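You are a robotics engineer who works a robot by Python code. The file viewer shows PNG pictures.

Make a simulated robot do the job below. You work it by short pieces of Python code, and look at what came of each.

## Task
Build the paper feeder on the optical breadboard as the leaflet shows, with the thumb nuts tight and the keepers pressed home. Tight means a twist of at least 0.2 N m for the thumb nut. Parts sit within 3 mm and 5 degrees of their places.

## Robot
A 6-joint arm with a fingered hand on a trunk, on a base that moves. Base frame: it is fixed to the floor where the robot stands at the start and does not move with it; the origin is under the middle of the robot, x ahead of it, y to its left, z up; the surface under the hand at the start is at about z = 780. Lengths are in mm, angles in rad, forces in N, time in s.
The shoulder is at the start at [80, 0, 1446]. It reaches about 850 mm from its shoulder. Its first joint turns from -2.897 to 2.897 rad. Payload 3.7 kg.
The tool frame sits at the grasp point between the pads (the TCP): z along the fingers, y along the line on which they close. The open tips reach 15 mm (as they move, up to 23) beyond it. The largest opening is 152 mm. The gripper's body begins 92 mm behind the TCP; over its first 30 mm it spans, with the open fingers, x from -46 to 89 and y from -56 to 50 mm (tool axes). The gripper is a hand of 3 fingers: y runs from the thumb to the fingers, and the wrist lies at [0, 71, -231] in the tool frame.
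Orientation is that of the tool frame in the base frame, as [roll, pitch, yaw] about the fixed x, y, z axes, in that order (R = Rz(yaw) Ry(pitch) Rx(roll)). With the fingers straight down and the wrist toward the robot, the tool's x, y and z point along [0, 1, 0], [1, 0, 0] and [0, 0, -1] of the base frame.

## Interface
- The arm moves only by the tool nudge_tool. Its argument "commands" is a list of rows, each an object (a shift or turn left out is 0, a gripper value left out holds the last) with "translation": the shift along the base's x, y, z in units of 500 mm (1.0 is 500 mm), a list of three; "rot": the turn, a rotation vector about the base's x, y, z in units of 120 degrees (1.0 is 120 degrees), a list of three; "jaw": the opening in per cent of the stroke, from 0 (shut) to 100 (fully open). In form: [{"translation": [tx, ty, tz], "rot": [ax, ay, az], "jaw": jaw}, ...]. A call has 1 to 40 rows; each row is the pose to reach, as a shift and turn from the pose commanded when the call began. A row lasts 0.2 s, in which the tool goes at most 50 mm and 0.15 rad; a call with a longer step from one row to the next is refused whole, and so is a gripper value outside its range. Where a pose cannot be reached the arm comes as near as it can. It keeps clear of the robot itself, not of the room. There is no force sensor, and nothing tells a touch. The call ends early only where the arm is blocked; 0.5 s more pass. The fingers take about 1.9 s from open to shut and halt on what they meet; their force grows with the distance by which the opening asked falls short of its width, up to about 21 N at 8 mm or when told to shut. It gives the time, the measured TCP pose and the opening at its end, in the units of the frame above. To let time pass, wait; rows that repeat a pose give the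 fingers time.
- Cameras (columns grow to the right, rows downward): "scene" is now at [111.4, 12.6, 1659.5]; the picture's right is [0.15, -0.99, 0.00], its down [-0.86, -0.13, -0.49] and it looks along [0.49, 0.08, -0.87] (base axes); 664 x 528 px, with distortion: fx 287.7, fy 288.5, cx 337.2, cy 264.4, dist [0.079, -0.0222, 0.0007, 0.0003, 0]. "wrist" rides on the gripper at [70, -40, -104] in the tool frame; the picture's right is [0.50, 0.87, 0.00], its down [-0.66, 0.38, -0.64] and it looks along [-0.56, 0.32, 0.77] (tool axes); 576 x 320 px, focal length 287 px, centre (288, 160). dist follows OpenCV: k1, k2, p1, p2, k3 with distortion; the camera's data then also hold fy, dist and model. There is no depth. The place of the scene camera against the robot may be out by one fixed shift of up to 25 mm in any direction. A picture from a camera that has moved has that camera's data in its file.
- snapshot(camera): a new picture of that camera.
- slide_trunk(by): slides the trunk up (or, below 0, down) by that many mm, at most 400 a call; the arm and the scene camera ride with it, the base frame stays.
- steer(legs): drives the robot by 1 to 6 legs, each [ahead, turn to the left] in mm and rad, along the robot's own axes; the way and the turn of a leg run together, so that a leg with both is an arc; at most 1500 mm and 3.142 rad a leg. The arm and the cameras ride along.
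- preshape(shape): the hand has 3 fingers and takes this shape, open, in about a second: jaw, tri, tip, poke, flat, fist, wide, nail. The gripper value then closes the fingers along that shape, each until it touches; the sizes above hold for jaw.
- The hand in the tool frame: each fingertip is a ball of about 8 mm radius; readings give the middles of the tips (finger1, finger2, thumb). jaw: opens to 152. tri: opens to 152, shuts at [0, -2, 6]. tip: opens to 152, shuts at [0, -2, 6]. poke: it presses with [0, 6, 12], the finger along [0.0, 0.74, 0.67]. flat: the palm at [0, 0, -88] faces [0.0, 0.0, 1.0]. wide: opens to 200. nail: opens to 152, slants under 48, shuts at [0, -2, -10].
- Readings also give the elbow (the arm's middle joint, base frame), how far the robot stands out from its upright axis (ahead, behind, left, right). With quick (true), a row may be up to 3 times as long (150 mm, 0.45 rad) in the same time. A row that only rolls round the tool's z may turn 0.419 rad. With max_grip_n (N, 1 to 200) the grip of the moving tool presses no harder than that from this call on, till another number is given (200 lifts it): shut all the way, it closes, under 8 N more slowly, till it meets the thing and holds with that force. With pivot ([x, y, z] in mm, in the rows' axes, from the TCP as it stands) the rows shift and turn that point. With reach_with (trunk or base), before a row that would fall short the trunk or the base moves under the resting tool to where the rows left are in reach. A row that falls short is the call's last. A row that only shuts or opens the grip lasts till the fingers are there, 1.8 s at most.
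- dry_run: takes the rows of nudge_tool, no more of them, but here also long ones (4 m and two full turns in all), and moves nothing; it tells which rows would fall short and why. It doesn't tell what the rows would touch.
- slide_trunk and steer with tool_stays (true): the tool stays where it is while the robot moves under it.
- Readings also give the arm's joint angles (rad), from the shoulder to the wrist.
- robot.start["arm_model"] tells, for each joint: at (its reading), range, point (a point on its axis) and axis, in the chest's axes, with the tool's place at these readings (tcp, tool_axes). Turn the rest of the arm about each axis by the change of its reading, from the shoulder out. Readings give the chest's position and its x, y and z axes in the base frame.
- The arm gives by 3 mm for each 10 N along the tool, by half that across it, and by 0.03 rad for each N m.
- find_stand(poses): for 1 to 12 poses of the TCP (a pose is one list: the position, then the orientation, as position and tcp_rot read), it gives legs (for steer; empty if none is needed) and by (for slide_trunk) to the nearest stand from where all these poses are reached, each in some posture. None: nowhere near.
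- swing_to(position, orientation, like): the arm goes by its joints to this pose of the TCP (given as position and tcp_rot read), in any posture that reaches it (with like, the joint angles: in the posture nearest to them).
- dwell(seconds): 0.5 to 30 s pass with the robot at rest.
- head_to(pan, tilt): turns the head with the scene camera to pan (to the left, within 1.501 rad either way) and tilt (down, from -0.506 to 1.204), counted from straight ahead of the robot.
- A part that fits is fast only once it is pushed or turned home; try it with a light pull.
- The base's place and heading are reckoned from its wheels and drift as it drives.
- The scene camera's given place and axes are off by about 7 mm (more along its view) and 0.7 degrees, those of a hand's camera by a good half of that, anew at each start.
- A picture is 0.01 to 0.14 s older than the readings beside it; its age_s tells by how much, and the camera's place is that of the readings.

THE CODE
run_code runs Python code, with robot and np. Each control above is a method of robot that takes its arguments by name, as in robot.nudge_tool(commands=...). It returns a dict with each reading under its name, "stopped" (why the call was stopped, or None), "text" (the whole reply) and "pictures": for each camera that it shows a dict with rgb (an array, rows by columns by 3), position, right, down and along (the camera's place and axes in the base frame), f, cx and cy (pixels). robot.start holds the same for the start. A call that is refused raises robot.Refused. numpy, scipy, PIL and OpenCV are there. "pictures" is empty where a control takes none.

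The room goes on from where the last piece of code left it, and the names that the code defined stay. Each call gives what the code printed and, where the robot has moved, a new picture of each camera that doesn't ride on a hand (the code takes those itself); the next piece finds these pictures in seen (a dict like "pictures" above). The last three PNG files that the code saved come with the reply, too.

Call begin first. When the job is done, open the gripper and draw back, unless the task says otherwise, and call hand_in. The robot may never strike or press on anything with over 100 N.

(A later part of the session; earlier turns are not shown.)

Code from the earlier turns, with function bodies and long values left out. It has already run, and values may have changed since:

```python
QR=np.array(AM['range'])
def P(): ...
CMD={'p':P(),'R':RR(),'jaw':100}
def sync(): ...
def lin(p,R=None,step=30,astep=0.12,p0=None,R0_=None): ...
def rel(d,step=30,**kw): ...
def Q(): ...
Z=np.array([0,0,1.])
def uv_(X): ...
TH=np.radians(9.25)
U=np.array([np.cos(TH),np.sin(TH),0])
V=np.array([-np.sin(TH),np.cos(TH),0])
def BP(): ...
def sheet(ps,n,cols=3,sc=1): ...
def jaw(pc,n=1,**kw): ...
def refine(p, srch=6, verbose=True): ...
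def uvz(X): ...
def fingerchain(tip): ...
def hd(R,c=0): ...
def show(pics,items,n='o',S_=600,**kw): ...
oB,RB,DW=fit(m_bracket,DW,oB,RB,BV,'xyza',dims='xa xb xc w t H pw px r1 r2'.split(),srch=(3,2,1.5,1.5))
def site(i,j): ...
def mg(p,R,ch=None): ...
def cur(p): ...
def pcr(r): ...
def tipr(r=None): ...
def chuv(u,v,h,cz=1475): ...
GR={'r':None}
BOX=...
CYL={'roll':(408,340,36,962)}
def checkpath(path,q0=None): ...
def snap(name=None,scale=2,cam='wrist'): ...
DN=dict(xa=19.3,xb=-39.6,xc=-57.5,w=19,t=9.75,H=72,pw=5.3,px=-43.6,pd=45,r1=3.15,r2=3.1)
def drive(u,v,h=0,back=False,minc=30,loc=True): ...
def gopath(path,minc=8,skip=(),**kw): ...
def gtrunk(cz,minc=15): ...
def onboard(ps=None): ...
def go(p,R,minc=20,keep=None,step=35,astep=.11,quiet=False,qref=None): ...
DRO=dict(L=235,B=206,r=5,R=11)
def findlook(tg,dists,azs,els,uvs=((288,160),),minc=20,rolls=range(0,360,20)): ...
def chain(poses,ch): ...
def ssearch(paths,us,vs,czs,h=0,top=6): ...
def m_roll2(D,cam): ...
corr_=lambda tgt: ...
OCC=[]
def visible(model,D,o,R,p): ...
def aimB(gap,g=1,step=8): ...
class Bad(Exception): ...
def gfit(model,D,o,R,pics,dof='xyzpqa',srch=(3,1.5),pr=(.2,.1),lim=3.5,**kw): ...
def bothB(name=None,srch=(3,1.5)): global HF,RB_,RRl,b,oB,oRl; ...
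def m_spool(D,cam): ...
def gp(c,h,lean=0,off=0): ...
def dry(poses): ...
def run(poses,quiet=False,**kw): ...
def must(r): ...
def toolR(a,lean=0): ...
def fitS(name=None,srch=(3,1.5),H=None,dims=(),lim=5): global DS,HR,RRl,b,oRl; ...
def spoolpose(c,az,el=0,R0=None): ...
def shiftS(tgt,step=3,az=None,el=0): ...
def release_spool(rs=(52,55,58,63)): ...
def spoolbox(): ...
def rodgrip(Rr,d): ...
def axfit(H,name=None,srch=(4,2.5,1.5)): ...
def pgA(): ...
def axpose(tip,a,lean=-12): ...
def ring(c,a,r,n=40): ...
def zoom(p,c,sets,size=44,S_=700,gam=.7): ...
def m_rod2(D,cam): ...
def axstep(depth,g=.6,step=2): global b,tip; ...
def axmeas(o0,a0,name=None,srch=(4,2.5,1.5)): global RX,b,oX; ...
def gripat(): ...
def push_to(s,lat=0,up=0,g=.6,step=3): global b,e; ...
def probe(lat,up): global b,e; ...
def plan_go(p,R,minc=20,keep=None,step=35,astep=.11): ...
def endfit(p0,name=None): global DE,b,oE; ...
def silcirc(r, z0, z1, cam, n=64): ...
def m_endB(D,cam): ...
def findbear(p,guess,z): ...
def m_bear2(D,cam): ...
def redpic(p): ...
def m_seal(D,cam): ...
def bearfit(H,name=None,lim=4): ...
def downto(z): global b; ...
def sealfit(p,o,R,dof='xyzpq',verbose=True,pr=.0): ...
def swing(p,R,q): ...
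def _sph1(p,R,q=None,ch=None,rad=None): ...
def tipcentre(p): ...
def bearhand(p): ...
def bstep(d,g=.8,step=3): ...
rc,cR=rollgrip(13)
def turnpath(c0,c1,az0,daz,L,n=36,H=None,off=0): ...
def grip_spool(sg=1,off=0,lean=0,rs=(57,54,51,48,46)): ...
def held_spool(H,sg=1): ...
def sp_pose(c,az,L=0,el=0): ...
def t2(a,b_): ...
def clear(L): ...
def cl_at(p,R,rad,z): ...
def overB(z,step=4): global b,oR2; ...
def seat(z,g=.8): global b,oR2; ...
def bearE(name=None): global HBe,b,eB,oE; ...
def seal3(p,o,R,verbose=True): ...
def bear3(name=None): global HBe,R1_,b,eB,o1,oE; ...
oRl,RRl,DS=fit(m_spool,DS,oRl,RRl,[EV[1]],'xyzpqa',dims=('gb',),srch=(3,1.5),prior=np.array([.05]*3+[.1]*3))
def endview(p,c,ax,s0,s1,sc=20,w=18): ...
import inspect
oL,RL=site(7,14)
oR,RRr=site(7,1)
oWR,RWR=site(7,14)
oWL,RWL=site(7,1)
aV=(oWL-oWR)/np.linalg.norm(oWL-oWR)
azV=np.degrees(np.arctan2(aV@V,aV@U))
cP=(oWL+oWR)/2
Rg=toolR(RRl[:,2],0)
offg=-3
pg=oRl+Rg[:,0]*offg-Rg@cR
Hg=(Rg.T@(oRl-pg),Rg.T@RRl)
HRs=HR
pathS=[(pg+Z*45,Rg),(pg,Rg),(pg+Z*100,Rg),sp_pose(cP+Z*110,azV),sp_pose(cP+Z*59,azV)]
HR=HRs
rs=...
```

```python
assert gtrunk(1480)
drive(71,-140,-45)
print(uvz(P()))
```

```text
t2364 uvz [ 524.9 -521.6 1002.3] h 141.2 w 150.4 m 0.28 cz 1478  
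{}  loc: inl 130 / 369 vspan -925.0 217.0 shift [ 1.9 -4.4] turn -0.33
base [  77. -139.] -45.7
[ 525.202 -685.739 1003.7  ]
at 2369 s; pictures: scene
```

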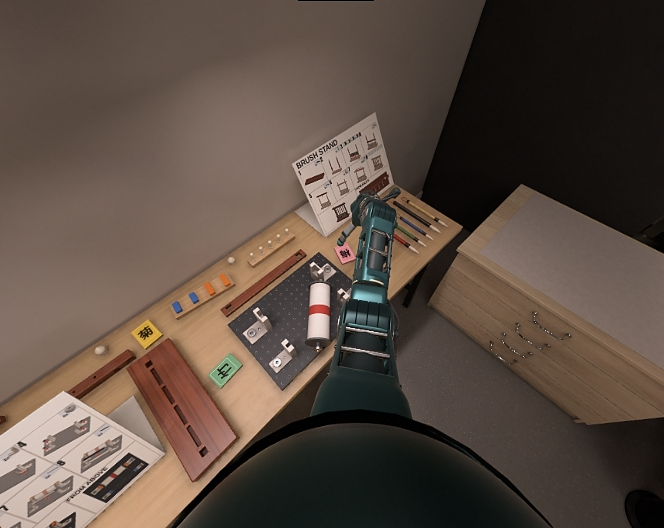

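```python
Rg=toolR(RRl[:,2],0);pg=oRl+Rg[:,0]*offg-Rg@cR
r=go(pg+Z*110,Rg,20)
if r:
    b=onboard([snap('w0',2)]);sync();fitS()
    show([b],[(m_spool,DS,oRl,RRl)],'o',900)
```

```text
t2372 uvz [ 456.  -446.   938.9] h -134.4 w 150.4 m 0.29 cz 1476  
board shift [ 2.7 -1.3 -0.1] 0.11 rings [25] med 0.03
spool [ 467.14 -438.96  837.  ] az 135.4 el 0.18 inhand [  5.8 -13.5 102.2] lag [0.1 0.  0.3] {}
at 2372 s; pictures: scene, w0.png, o.png
```

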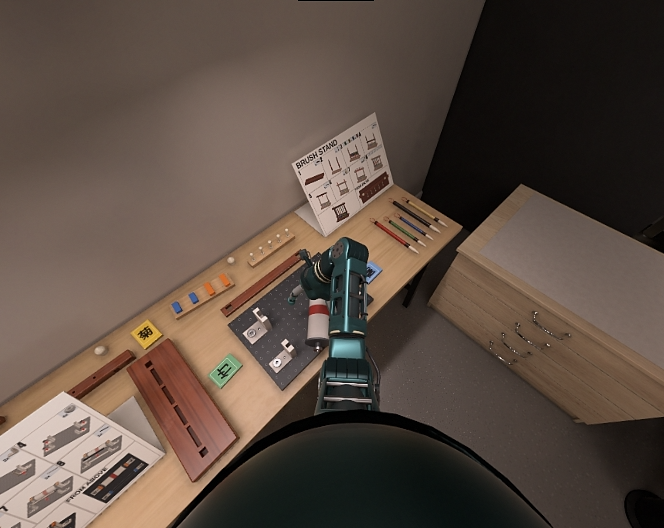

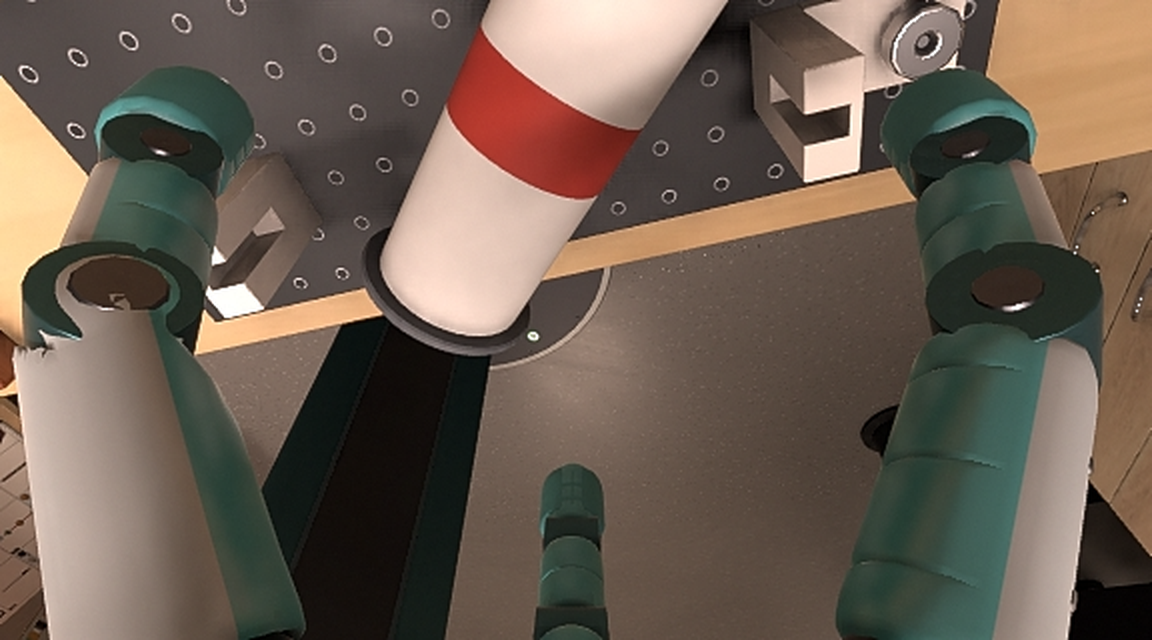

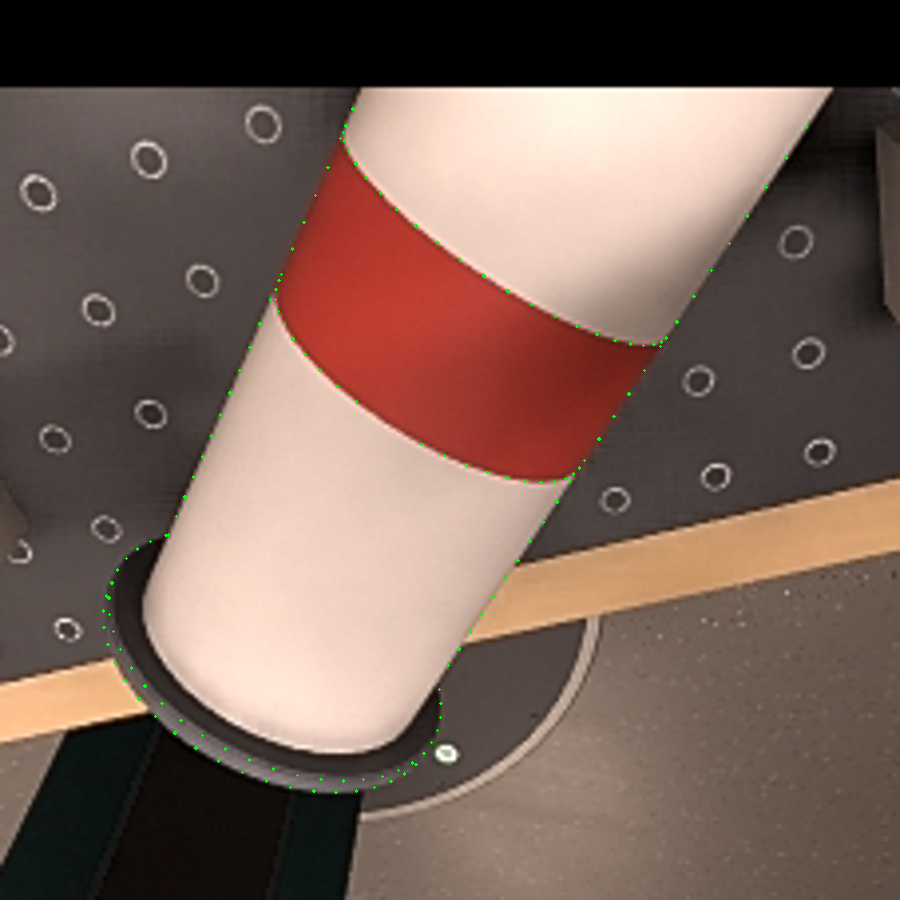

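```python
for k in list(CYL): del CYL[k]
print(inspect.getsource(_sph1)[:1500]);print(GR)
jaw(pcr(60),2);print(tipr())
Rg=toolR(RRl[:,2],0)
for off in(0,-3,-6,-9):
    pg=oRl+Rg[:,0]*off-Rg@cR
    print(off,checkpath(lin(pg,Rg,15))[:2])
```

```text
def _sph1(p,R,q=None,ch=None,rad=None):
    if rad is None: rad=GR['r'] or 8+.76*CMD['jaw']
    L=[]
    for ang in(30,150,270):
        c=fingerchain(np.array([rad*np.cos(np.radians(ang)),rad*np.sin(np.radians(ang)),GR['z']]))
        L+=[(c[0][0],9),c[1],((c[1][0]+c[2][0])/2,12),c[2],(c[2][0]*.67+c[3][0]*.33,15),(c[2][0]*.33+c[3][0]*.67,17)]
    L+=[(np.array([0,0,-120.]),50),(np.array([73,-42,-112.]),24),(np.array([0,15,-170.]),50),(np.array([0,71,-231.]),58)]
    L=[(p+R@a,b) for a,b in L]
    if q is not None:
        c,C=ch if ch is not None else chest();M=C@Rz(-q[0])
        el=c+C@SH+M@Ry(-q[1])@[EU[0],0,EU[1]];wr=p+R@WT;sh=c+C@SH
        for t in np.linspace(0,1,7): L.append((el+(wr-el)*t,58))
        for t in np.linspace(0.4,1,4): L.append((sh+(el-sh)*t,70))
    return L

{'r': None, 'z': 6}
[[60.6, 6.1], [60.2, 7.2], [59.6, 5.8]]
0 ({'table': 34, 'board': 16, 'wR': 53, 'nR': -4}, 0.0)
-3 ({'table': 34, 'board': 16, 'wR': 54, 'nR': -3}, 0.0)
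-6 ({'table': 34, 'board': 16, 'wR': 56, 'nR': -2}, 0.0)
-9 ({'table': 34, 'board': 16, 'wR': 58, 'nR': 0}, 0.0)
at 2374 s; pictures: scene
```

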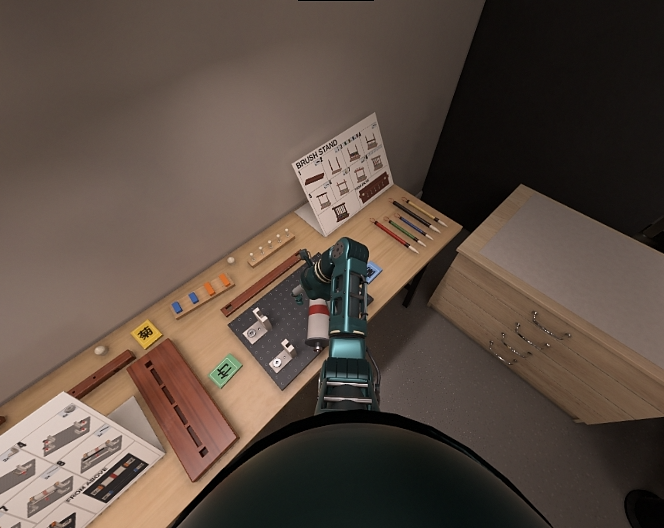

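```python
for lean in(-12,-8,8,12):
  Rg=toolR(RRl[:,2],lean)
  for off in(-3,-6):
    pg=oRl+Rg[:,0]*off-Rg@cR
    print(lean,off,checkpath(lin(pg+Z*45,Rg,15)+lin(pg,Rg,8,p0=pg+Z*45,R0_=Rg))[:2],mg(pg,Rg),np.round([Rg[:,2]@U,Rg[:,2]@V,Rg[2,2]],2))
print(fingerchain(np.array([0,-60,6.])))
```

```text
-12 -3 ({'table': 25, 'board': 7, 'wR': 59, 'nR': 0}, 0.0) 0.55 [-0.15 -0.15 -0.98]
-12 -6 ({'table': 25, 'board': 7, 'nR': 1}, 0.0) 0.57 [-0.15 -0.15 -0.98]
-8 -3 ({'table': 28, 'board': 10, 'wR': 57, 'nR': -2}, 0.0) 0.53 [-0.1  -0.1  -0.99]
-8 -6 ({'table': 28, 'board': 10, 'wR': 59, 'nR': 0}, 0.0) 0.56 [-0.1  -0.1  -0.99]
8 -3 ({'table': 28, 'board': 10, 'wR': 53, 'nR': -7}, 0.0) 0.29 [ 0.1   0.1  -0.99]
8 -6 ({'table': 28, 'board': 10, 'wR': 55, 'nR': -6}, 0.0) 0.32 [ 0.1   0.1  -0.99]
12 -3 ({'table': 26, 'board': 7, 'wR': 53, 'nR': -10}, 0.0) 0.12 [ 0.14  0.15 -0.98]
12 -6 ({'table': 26, 'board': 7, 'wR': 54, 'nR': -8}, 0.0) 0.18 [ 0.14  0.15 -0.98]
[(array([  0., -60.,   6.]), 10), (array([  0.   , -67.391, -15.391]), 11), (array([  0.   , -65.304, -49.391]), 13), (array([   0.,  -32., -105.]), 17)]
at 2374 s; pictures: none, as the robot has not moved
```

```python
jaw(pcr(59.5),2);print(tipr())
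grip_spool(1,-7,-8);b=snap('w0',2);show([refine(b,verbose=False)],[(m_spool,DS,oRl,RRl)],'o',900)
```

```text
[[58.9, 6.0], [59.0, 6.8], [59.6, 5.8]]
spool [ 467.4  -438.94  837.46] az 135.4 el 0.19 inhand [  6.9 -20.3  38.1] lag [-0.2 -0.5  1.2] {}
spool [ 467.44 -438.96  837.44] az 135.41 el 0.27 inhand [  8.2 -15.5   7.9] lag [-1.2  0.1  2.3] {}
[[43.8, 6.4], [44.4, 5.1], [50.9, 5.9]]
spool [ 466.18 -437.42  836.62] az 135.0 el 0.57 inhand [  4.1 -12.8  -7.1] lag [-0.3 -0.2  1.4] {}
at 2384 s; pictures: scene, w0.png, o.png
```

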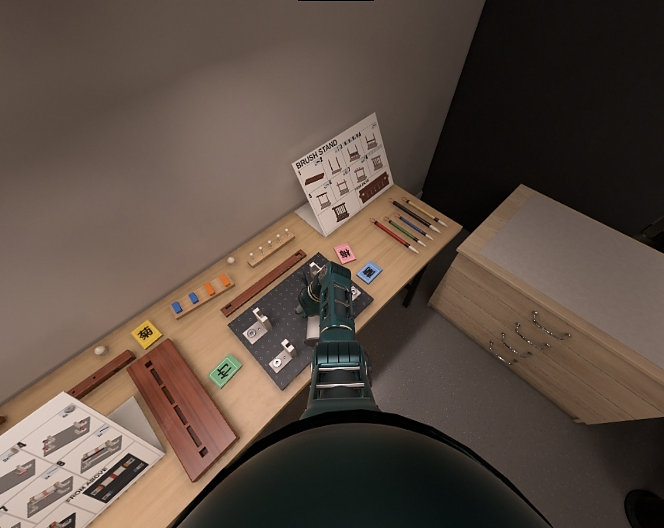

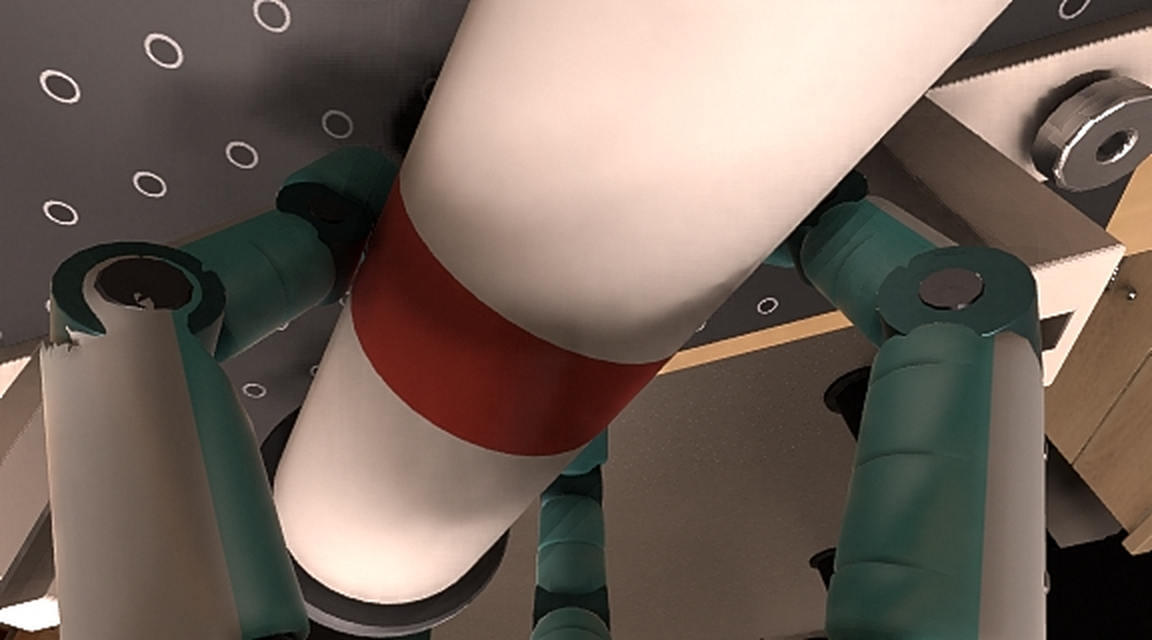

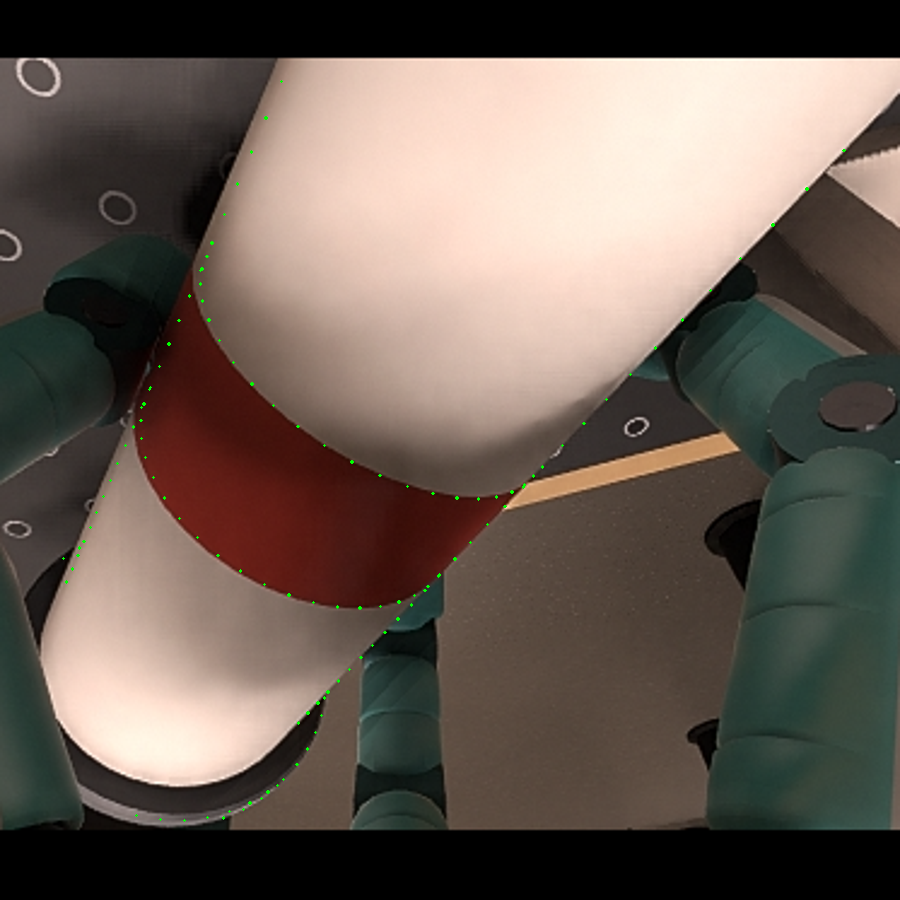

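```python
print(OCC)
fitS(srch=(7,5,3,1.5),lim=8);print(np.round(uvz(cur(b)[0])-uvz(b['tp']),2));show([b],[(m_spool,DS,oRl,RRl)],'o',900)
```

```text
[]
spool [ 468.74 -437.81  838.24] az 135.28 el 0.14 inhand [  6.2 -14.1  -8.9] lag [-0.3 -0.2  1.4] {}
[-1.45  0.4  -0.21]
at 2384 s; pictures: o.png
```

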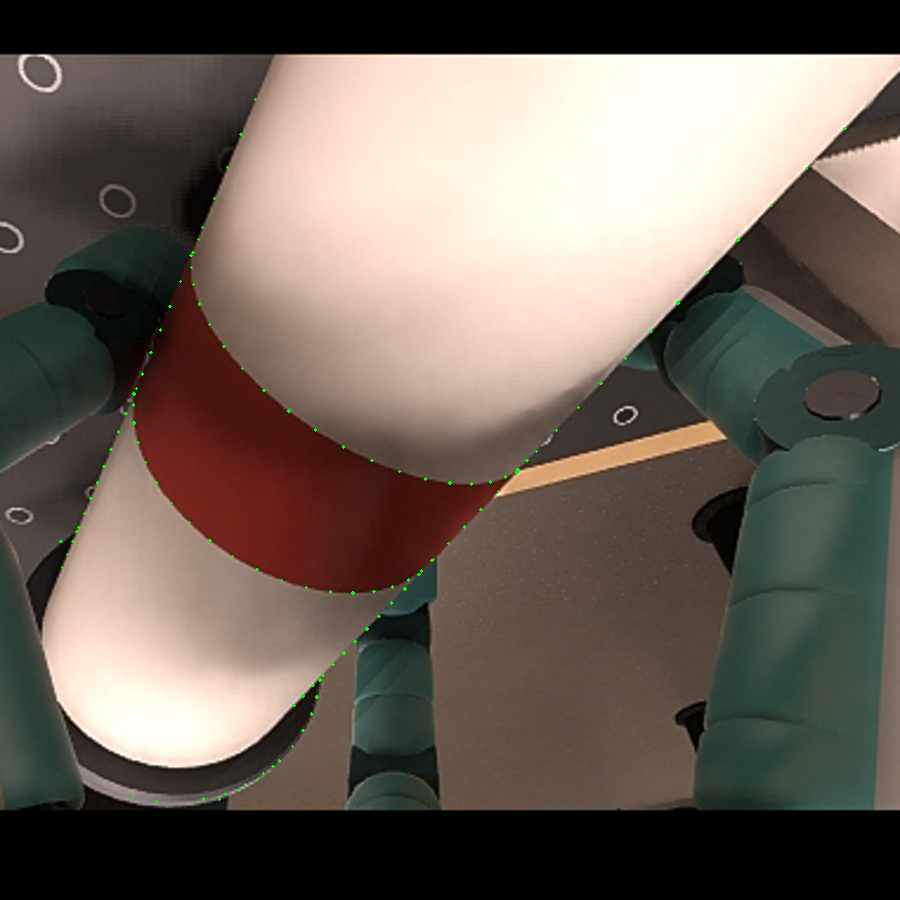

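```python
a=RRl[:,2].copy();a[2]=0
rel(Z*4+a*1.0,2,quiet=True);fitS(H=HR,srch=(5,3,1.5))
rel(Z*8+a*2.5,3,quiet=True);fitS(H=HR,srch=(5,3,1.5));print(tipr())
show([b],[(m_spool,DS,oRl,RRl)],'o',900)
```

```text
spool [ 467.97 -437.09  841.41] az 135.22 el 0.25 inhand [  6.2 -14.2  -8.6] lag [-0.4 -0.3  0.8] {}
spool [ 465.77 -435.26  850.08] az 135.27 el 0.26 inhand [  6.2 -14.2  -8.6] lag [-0.8 -0.2  1.6] {}
[[43.8, 6.4], [44.4, 5.1], [50.9, 5.9]]
at 2386 s; pictures: scene, o.png
```

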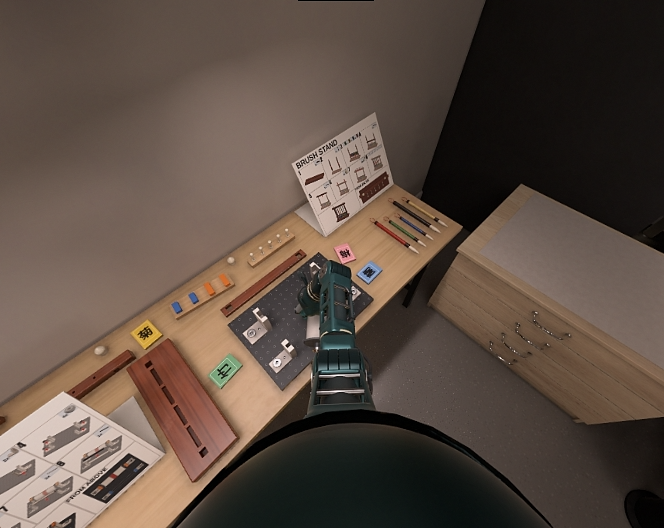

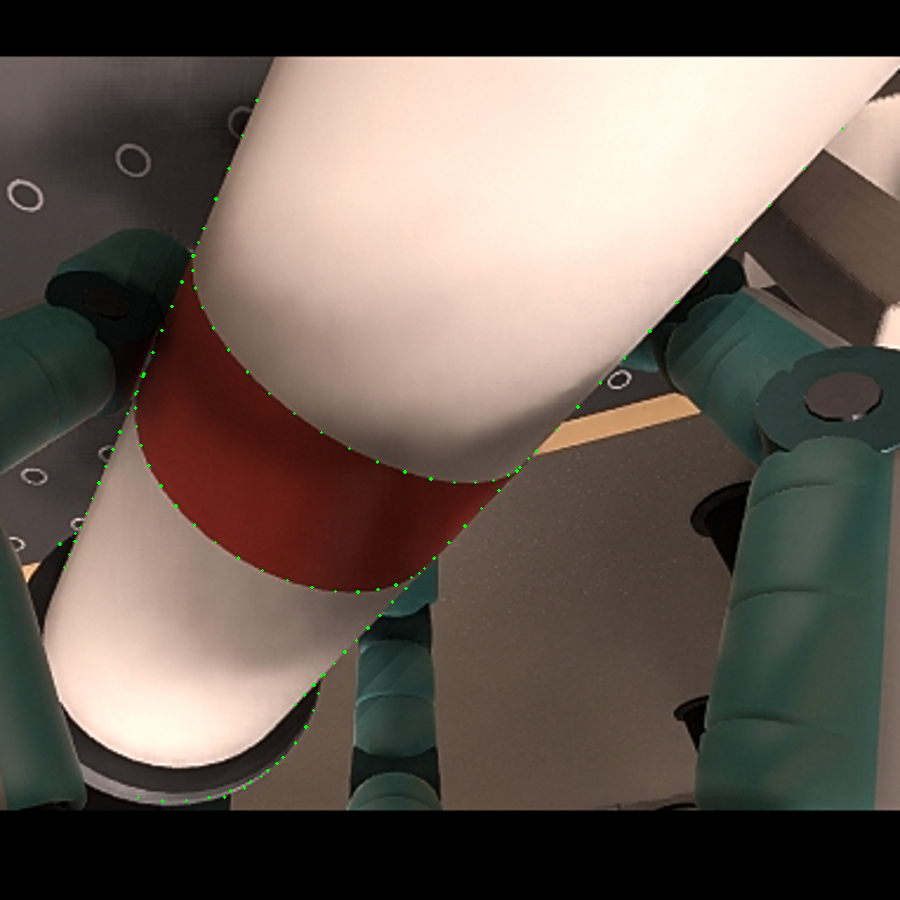

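```python
held_spool(HR)
rel(Z*85,6,quiet=True);fitS(H=HR)
pT,RT_=sp_pose(cP+Z*(935-cP[2])+aV*0,azV,0)
path=lin(pT,RT_,6,.035);print(len(path),checkpath(path)[:2])
gopath(path,minc=5);fitS('w0',H=HR);print(tipr())
```

```text
spool [ 465.86 -435.67  934.95] az 135.16 el 0.44 inhand [  6.1 -14.2  -8.6] lag [-0.6 -0.7  1.5] {}
23 ({'wR': 15, 'wL': 15, 'nL': 36, 'nR': 53}, 0.0)
t2396 uvz [ 559.9 -407.8  927.1] h -179.1 w 78.5 m 0.49 cz 1476  
spool [ 574.51 -414.92  935.38] az 90.65 el 0.31 inhand [  6.2 -14.2  -8.6] lag [ 0.6 -0.3  0.4] {}
[[43.8, 6.4], [44.4, 5.1], [50.9, 5.9]]
at 2396 s; pictures: scene, w0.png
```

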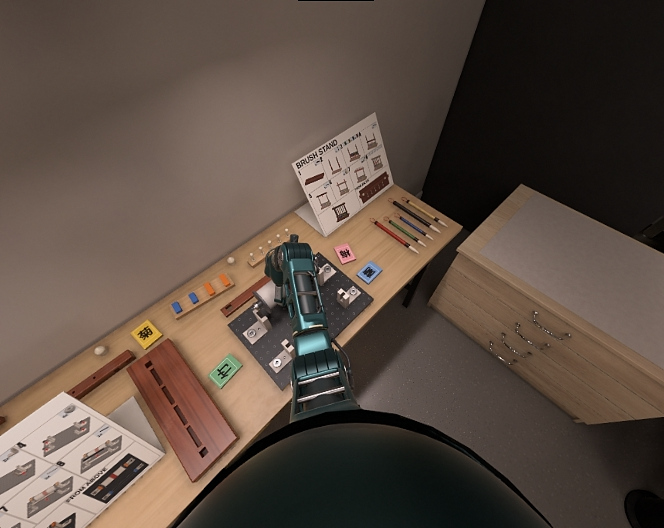

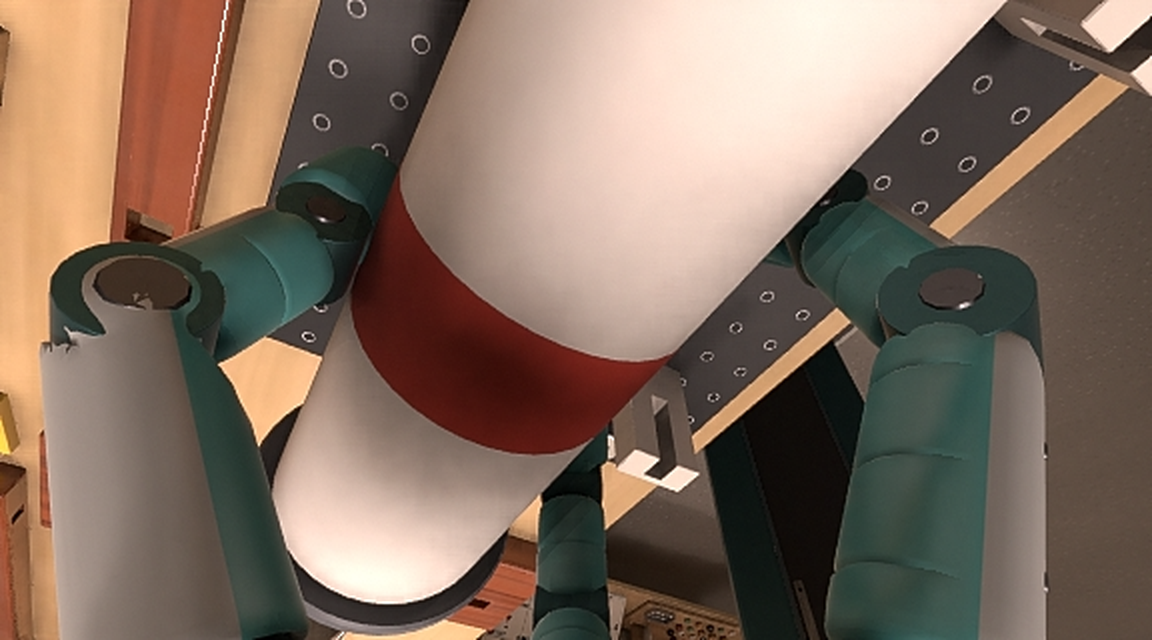

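```python
TOPW=cP[2]+DW['H']
def cAt(z,s=0): return np.r_[cP[:2],z]+aV*s
shiftS(cAt(TOPW+18,0),5,azV,0);fitS(H=HR)
shiftS(cAt(TOPW+16,0),3,azV,0);fitS('w0',H=HR);print('rel',((oRl-cP)@np.cross(aV,Z)).round(2),((oRl-cP)@aV).round(2),oRl[2]-TOPW)
s=snap(None,2,'scene')
def endpts(sg): return [oRl+RRl[:,2]*sg*z+13*(np.cos(t)*RRl[:,0]+np.sin(t)*RRl[:,1]) for z in(108,116) for t in np.arange(12)*np.pi/6]
sheet([zoom(s,oRl+RRl[:,2]*sg*110,[],50,700) for sg in(1,-1)],'o',2)
```

```text
spool [ 573.22 -415.75  899.9 ] az 90.26 el -0.06 inhand [  6.3 -14.2  -8.6] lag [-0.2 -1.4  1. ] {}
spool [ 573.78 -414.17  897.78] az 90.79 el -0.04 inhand [  6.3 -14.2  -8.6] lag [-0.4 -1.1  1.5] {}
rel -0.19 0.33 16.501022624563802
at 2399 s; pictures: scene, w0.png, o.png
```

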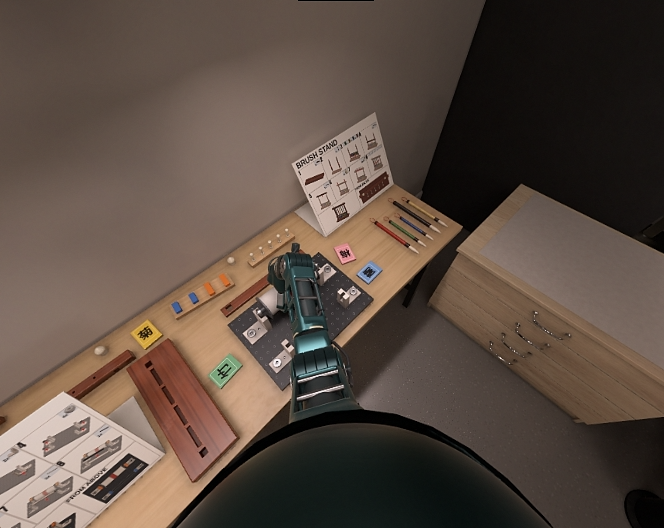

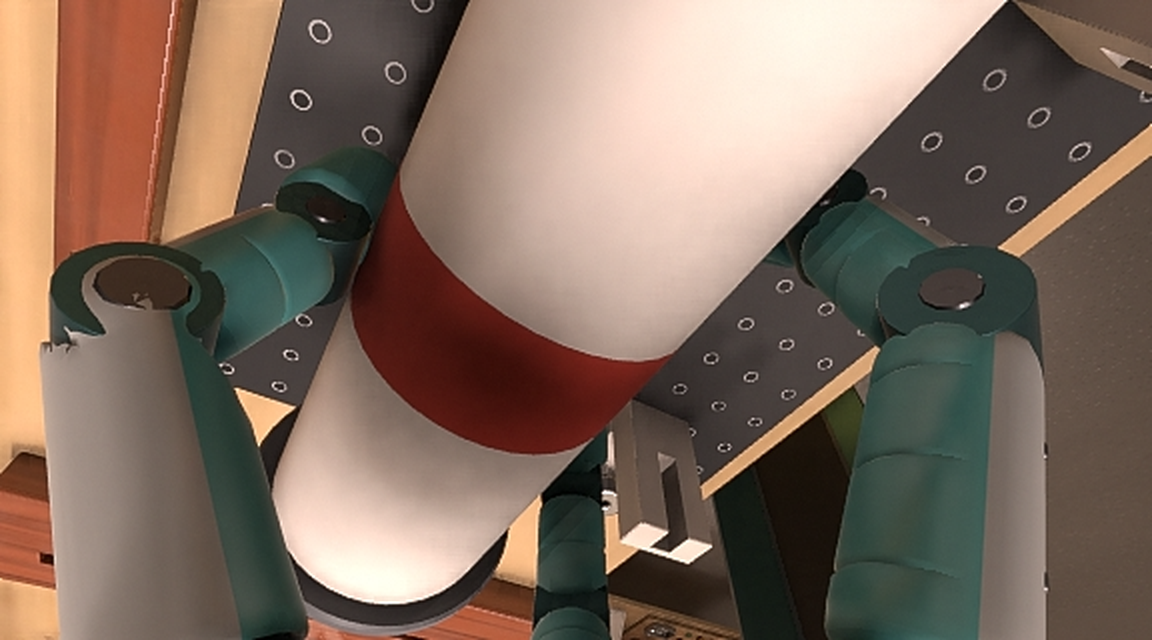

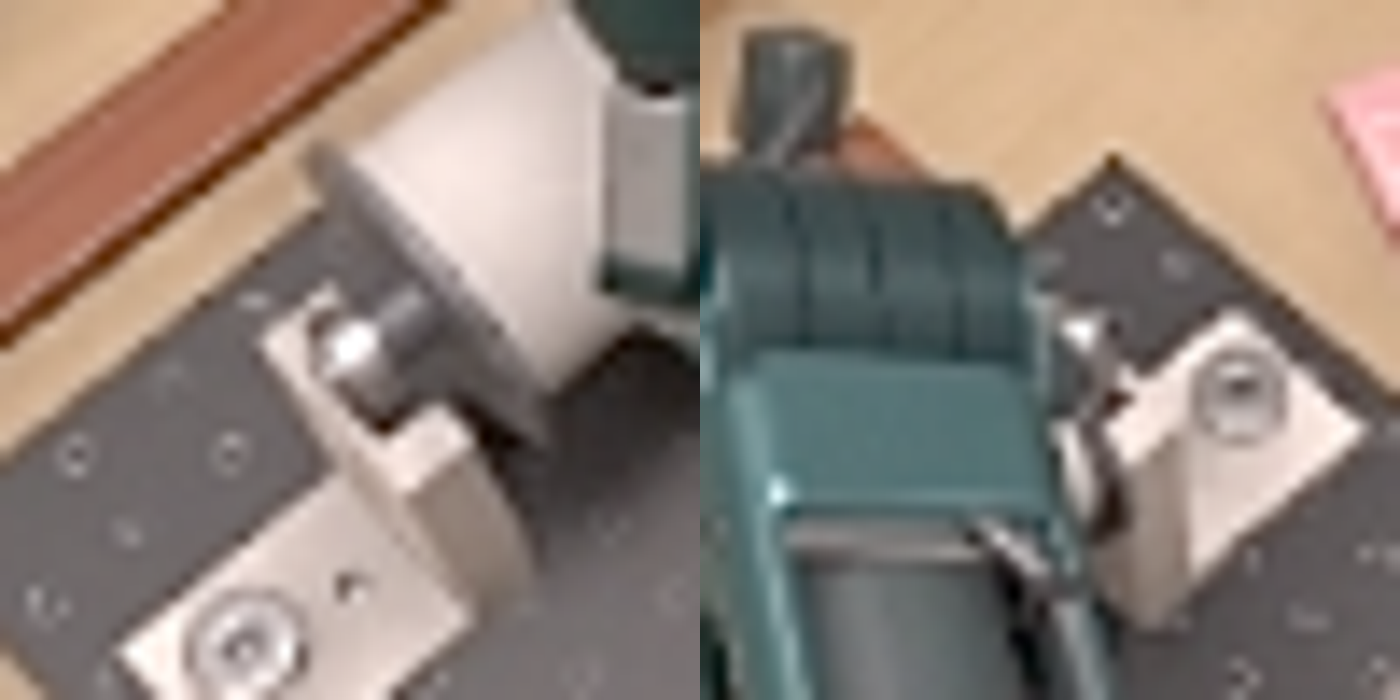

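```python
aU=np.cross(aV,Z)
def rep():
    a=RRl[:,2];d=oRl-cP
    print('   lat %.2f ax %.2f above top %.2f | left end lat %.2f z %.2f | right end lat %.2f z %.2f'%(d@aU,d@aV,oRl[2]-TOPW,(d+a*112)@aU,(oRl+a*112)[2]-TOPW,(d-a*112)@aU,(oRl-a*112)[2]-TOPW))
shiftS(cAt(TOPW+12,-.5),2,azV,0);fitS(H=HR);rep()
shiftS(cAt(TOPW+7,-.7),2,azV,0);fitS(H=HR);rep()
```

```text
spool [ 573.9  -414.44  893.13] az 90.74 el 0.05 inhand [  6.3 -14.2  -8.6] lag [-0.5 -0.6  1.4] {}
   lat -0.07 ax 0.05 above top 11.86 | left end lat -0.43 z 11.95 | right end lat 0.28 z 11.77
spool [ 574.   -415.92  888.44] az 90.24 el -0.18 inhand [  6.3 -14.2  -8.6] lag [-0.5 -1.2  1.6] {}
   lat 0.01 ax -1.43 above top 7.16 | left end lat 0.63 z 6.80 | right end lat -0.61 z 7.52
at 2400 s; pictures: scene
```

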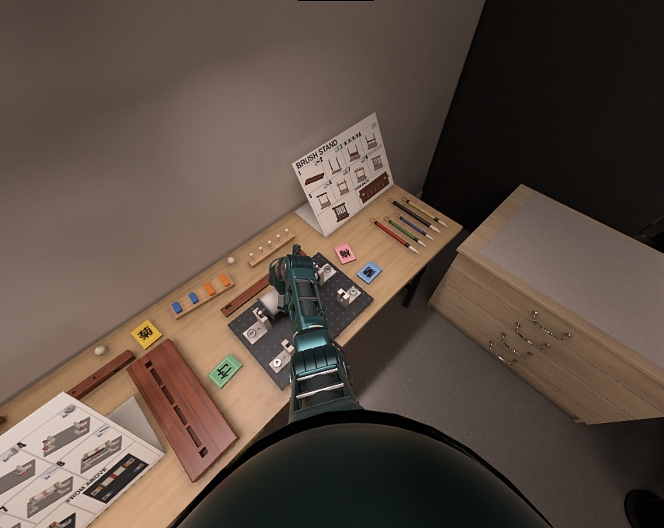

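```python
rel(-aV*1.3,1,quiet=True);fitS(H=HR);rep()
rel(-Z*2.5,1.3,quiet=True);fitS(H=HR);rep()
rel(-Z*2.5,1.3,quiet=True);fitS(H=HR);rep()
```

```text
spool [ 574.15 -416.83  888.02] az 90.25 el -0.2 inhand [  6.3 -14.2  -8.6] lag [-0.3 -0.9  1.1] {}
   lat 0.15 ax -2.35 above top 6.74 | left end lat 0.75 z 6.35 | right end lat -0.45 z 7.13
spool [ 574.35 -417.08  885.62] az 90.37 el -0.14 inhand [  6.3 -14.2  -8.6] lag [-0.1 -1.1  1.2] {}
   lat 0.35 ax -2.59 above top 4.34 | left end lat 0.72 z 4.06 | right end lat -0.02 z 4.62
spool [ 574.59 -417.07  883.77] az 90.41 el -0.08 inhand [  6.3 -14.2  -8.6] lag [ 0.1 -1.1  1.8] {}
   lat 0.59 ax -2.59 above top 2.49 | left end lat 0.88 z 2.34 | right end lat 0.29 z 2.64
at 2403 s; pictures: scene
```

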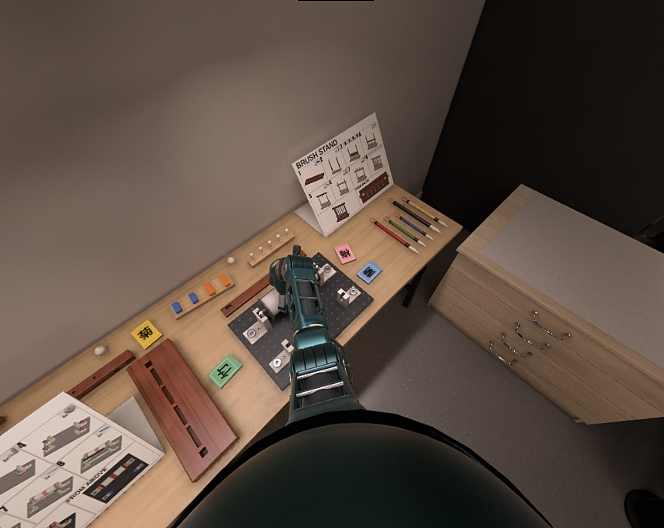

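```python
for k in range(4):
    rel(-Z*4-aU*(.3 if k==0 else 0),2,quiet=True);fitS(H=HR);rep()
    if abs(RRl[2,2])>.02 or (cur(b)[0]-CMD['p'])[2]>3.5: break
```

```text
spool [ 574.25 -417.28  878.96] az 90.39 el -0.07 inhand [  6.3 -14.3  -8.6] lag [ 0.  -1.4  1. ] {}
   lat 0.24 ax -2.80 above top -2.32 | left end lat 0.58 z -2.46 | right end lat -0.09 z -2.18
spool [ 574.26 -416.69  874.67] az 90.39 el -0.15 inhand [  6.3 -14.3  -8.6] lag [ 0.  -0.8  0.8] {}
   lat 0.26 ax -2.20 above top -6.61 | left end lat 0.58 z -6.89 | right end lat -0.07 z -6.32
spool [ 574.17 -416.49  870.63] az 90.37 el -0.14 inhand [  6.3 -14.3  -8.6] lag [-0.  -0.5  0.7] {}
   lat 0.18 ax -2.00 above top -10.65 | left end lat 0.54 z -10.92 | right end lat -0.18 z -10.38
spool [ 574.31 -416.04  867.21] az 90.36 el -0.01 inhand [  6.3 -14.3  -8.6] lag [ 0.1 -0.1  1.3] {}
   lat 0.32 ax -1.55 above top -14.07 | left end lat 0.71 z -14.09 | right end lat -0.07 z -14.05
at 2406 s; pictures: scene
```

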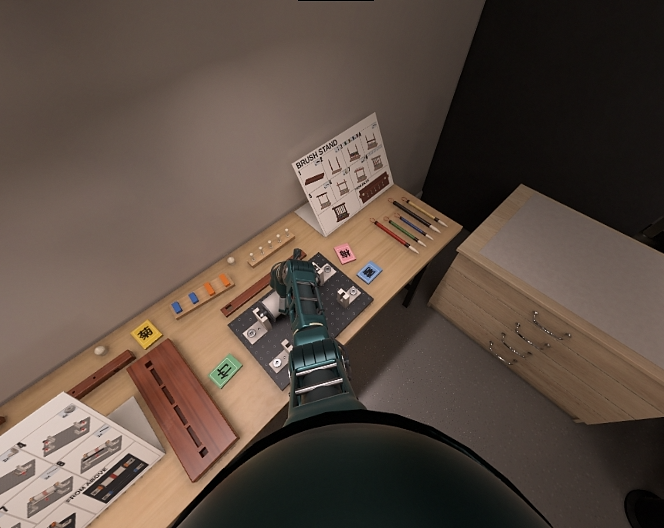

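```python
rel(-Z*4+aV*1.3,2,quiet=True);fitS(H=HR);rep()
for k in range(4):
    z0=oRl[2];rel(-Z*2,2,quiet=True);fitS(H=HR);rep()
    if z0-oRl[2]<.7 or (cur(b)[0]-CMD['p'])[2]>3: break
```

```text
spool [ 574.15 -415.68  863.02] az 90.33 el -0.06 inhand [  6.2 -14.3  -8.6] lag [-0.1 -1.1  1.1] {}
   lat 0.16 ax -1.19 above top -18.26 | left end lat 0.60 z -18.37 | right end lat -0.28 z -18.14
spool [ 574.41 -415.73  861.36] az 90.31 el -0.03 inhand [  6.3 -14.3  -8.6] lag [ 0.2 -1.1  1.4] {}
   lat 0.43 ax -1.24 above top -19.92 | left end lat 0.91 z -19.97 | right end lat -0.06 z -19.87
spool [ 574.03 -415.34  859.73] az 90.36 el 0.01 inhand [  6.3 -14.3  -8.6] lag [-0.2 -0.7  1.8] {}
   lat 0.05 ax -0.85 above top -21.55 | left end lat 0.44 z -21.52 | right end lat -0.34 z -21.57
spool [ 574.35 -415.39  858.38] az 90.28 el -0.02 inhand [  6.3 -14.3  -8.8] lag [ 0.2 -0.7  2.2] {}
   lat 0.36 ax -0.90 above top -22.90 | left end lat 0.90 z -22.94 | right end lat -0.17 z -22.87
spool [ 574.15 -415.15  857.49] az 90.3 el 0.12 inhand [  6.4 -14.3  -9. ] lag [-0.  -0.4  3.1] {}
   lat 0.17 ax -0.66 above top -23.79 | left end lat 0.67 z -23.55 | right end lat -0.34 z -24.03
at 2409 s; pictures: scene
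```

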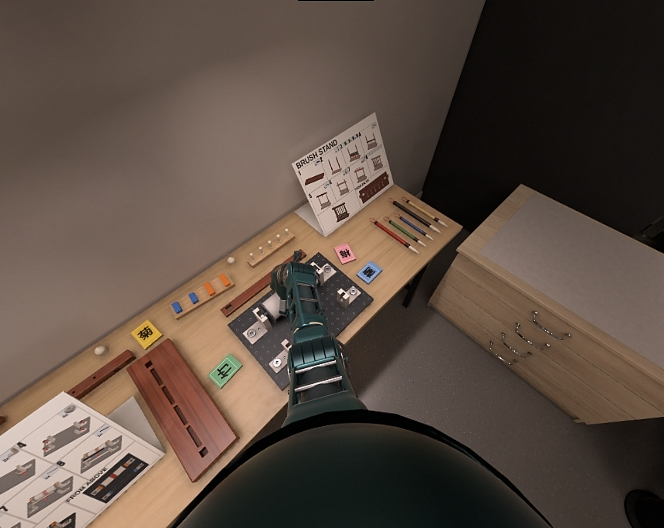

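```python
rel(Z*1.2+aV*.4,2,quiet=True)
release_spool((50,53,56,60,66));rep()
rel(Z*75,10,quiet=True);fitS('w0',srch=(5,3,1.5));rep();print(tipr())
```

```text
spool [ 573.57 -415.11  857.13] az 90.79 el 0.17 inhand [  6.4 -13.7  -8.7] lag [-0.  -0.8  1.9] {}
   lat -0.41 ax -0.62 above top -24.15 | left end lat -0.86 z -23.81 | right end lat 0.05 z -24.48
spool [ 573.58 -415.24  857.31] az 90.8 el 0.11 inhand [  6.2 -14.4  65.7] lag [-0.8 -0.9  1.4] {}
   lat -0.40 ax -0.75 above top -23.97 | left end lat -0.87 z -23.76 | right end lat 0.07 z -24.18
[[65.5, 7.4], [65.9, 5.7], [66.0, 6.3]]
at 2416 s; pictures: scene, w0.png
```

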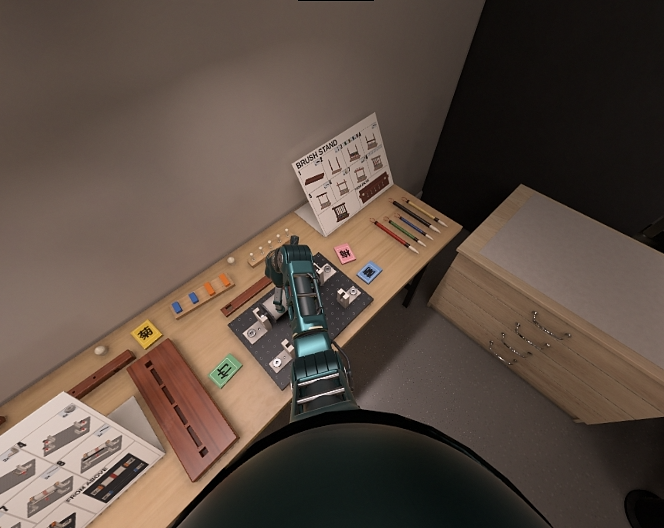

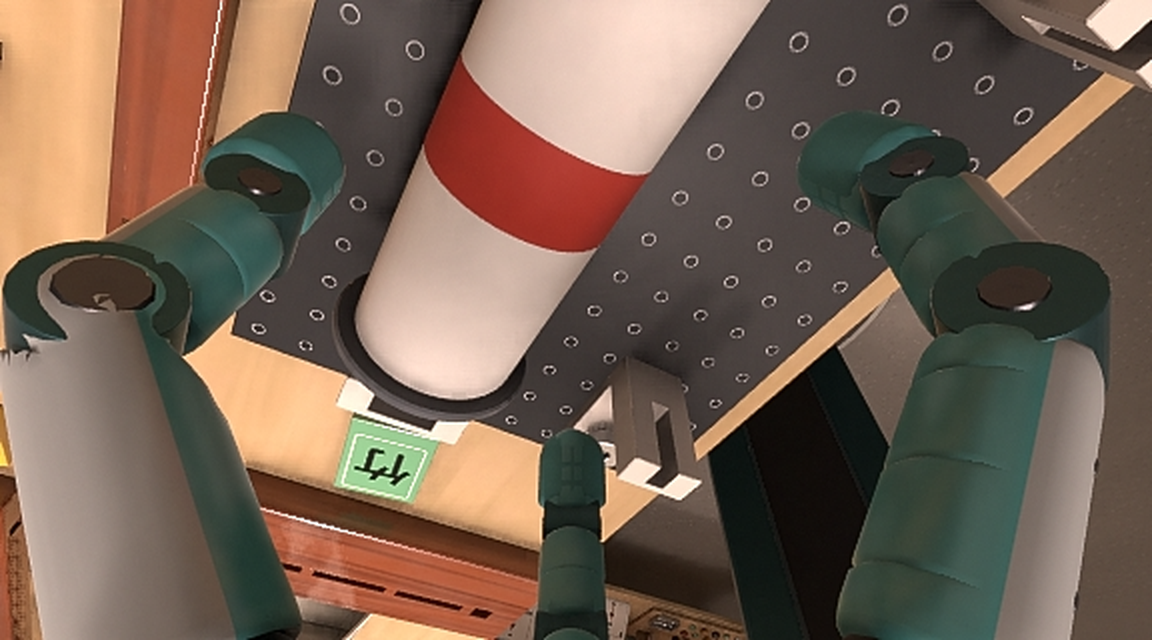

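```python
BOX['spool']=(534,614,-512,-317,898)
jaw(100,2)
PK={}
for nm_,sg in(('L',1),('R',-1)):
    tg=cAt(TOPW-12,sg*110)
    r=findlook(tg,[150,170,190],[0,60,120,180,240,300],[88,80],uvs=((288,130),),minc=15,rolls=range(0,360,15))
    if r: PK[nm_]=refine(snap('w'+nm_,2))
```

```text
t2430 uvz [ 573.9 -294.3  880.6] h 152.6 w 152.1 m 0.65 cz 1477  
(150, 180, 80, 90, (288, 130), 21)
rings 36 corr [-0.24 -0.84  1.09] [-0.3 -0.1 -2.9]
t2442 uvz [ 566.5 -518.7  884.4] h -148.8 w 152.1 m 0.35 cz 1477  
(150, 300, 80, 150, (288, 130), 15)
rings 48 corr [ 0.09 -0.37  0.01] [-1.4 -0.5 -1.8]
at 2442 s; pictures: scene, wL.png, wR.png
```

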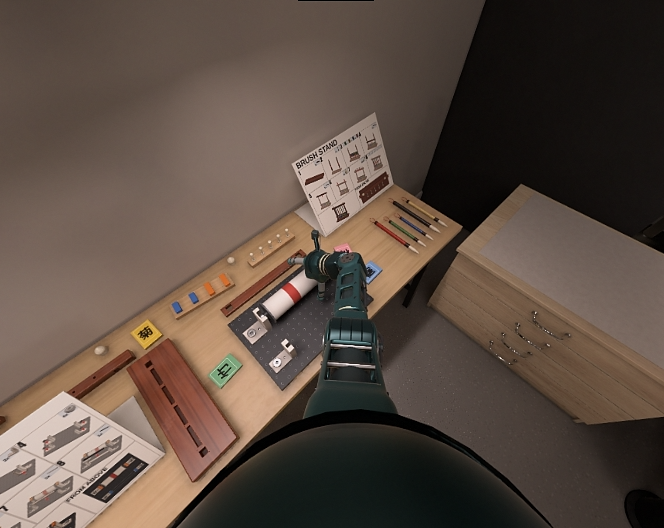

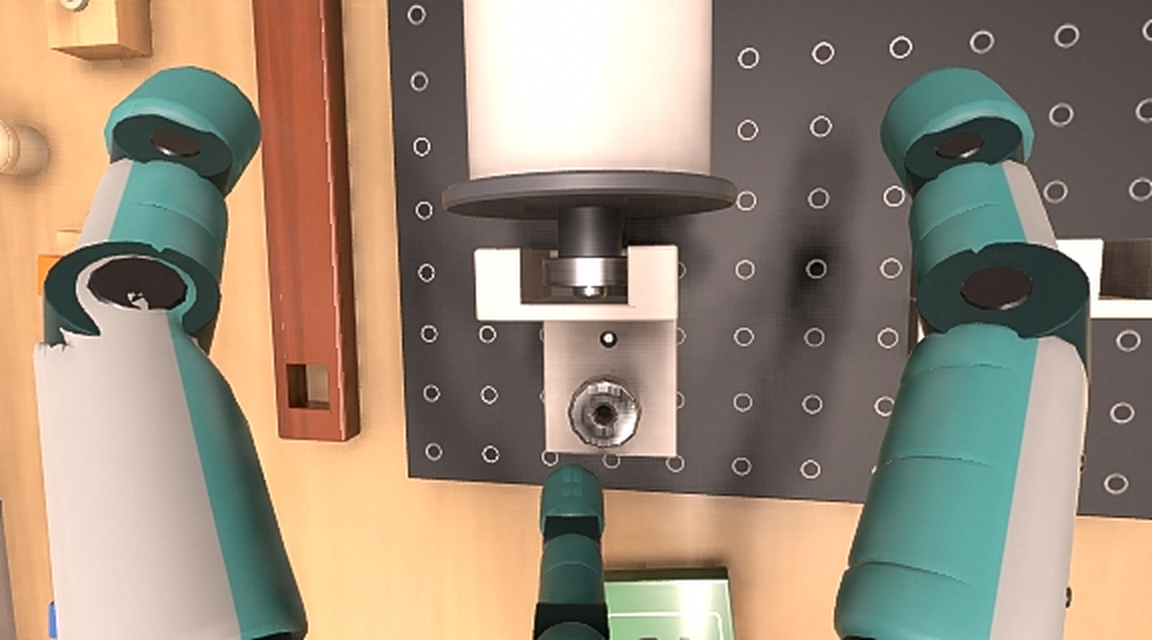

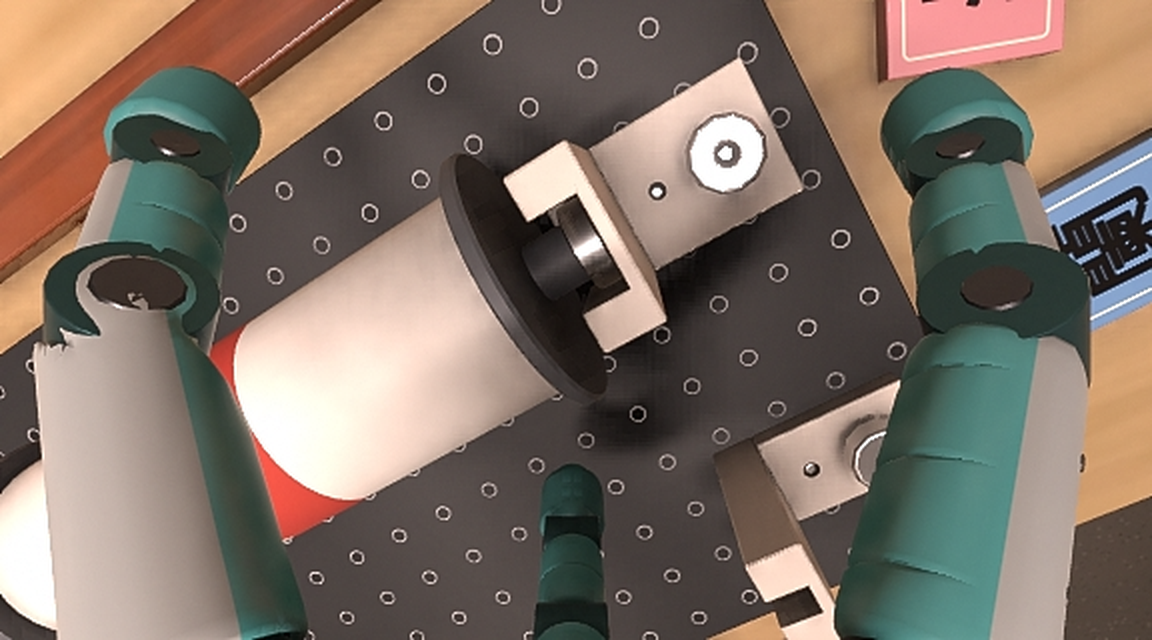

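```python
r=findlook(cAt(TOPW-12,-110),[150,170,190],[0,180],[80,85,75],uvs=((288,130),),minc=15,rolls=range(0,360,15))
PK['R2']=refine(snap('wR',2))
cA_=cAt(cP[2]+59.5,0)
sheet([endview(PK['L'],cA_,aV,84,126,22,18),endview(PK['R2'],cA_,-aV,84,126,22,18)],'o',1)
```

```text
t2443 uvz [ 572.8 -516.8  905. ] h -146.9 w 152.1 m 0.64 cz 1476  
(170, 0, 80, 210, (288, 130), 19)
rings 53 corr [-0.83 -0.91 -1.18] [ 0.7 -1.2 -2.1]
camera along 108.5
camera along 109.9
at 2443 s; pictures: scene, wR.png, o.png
```

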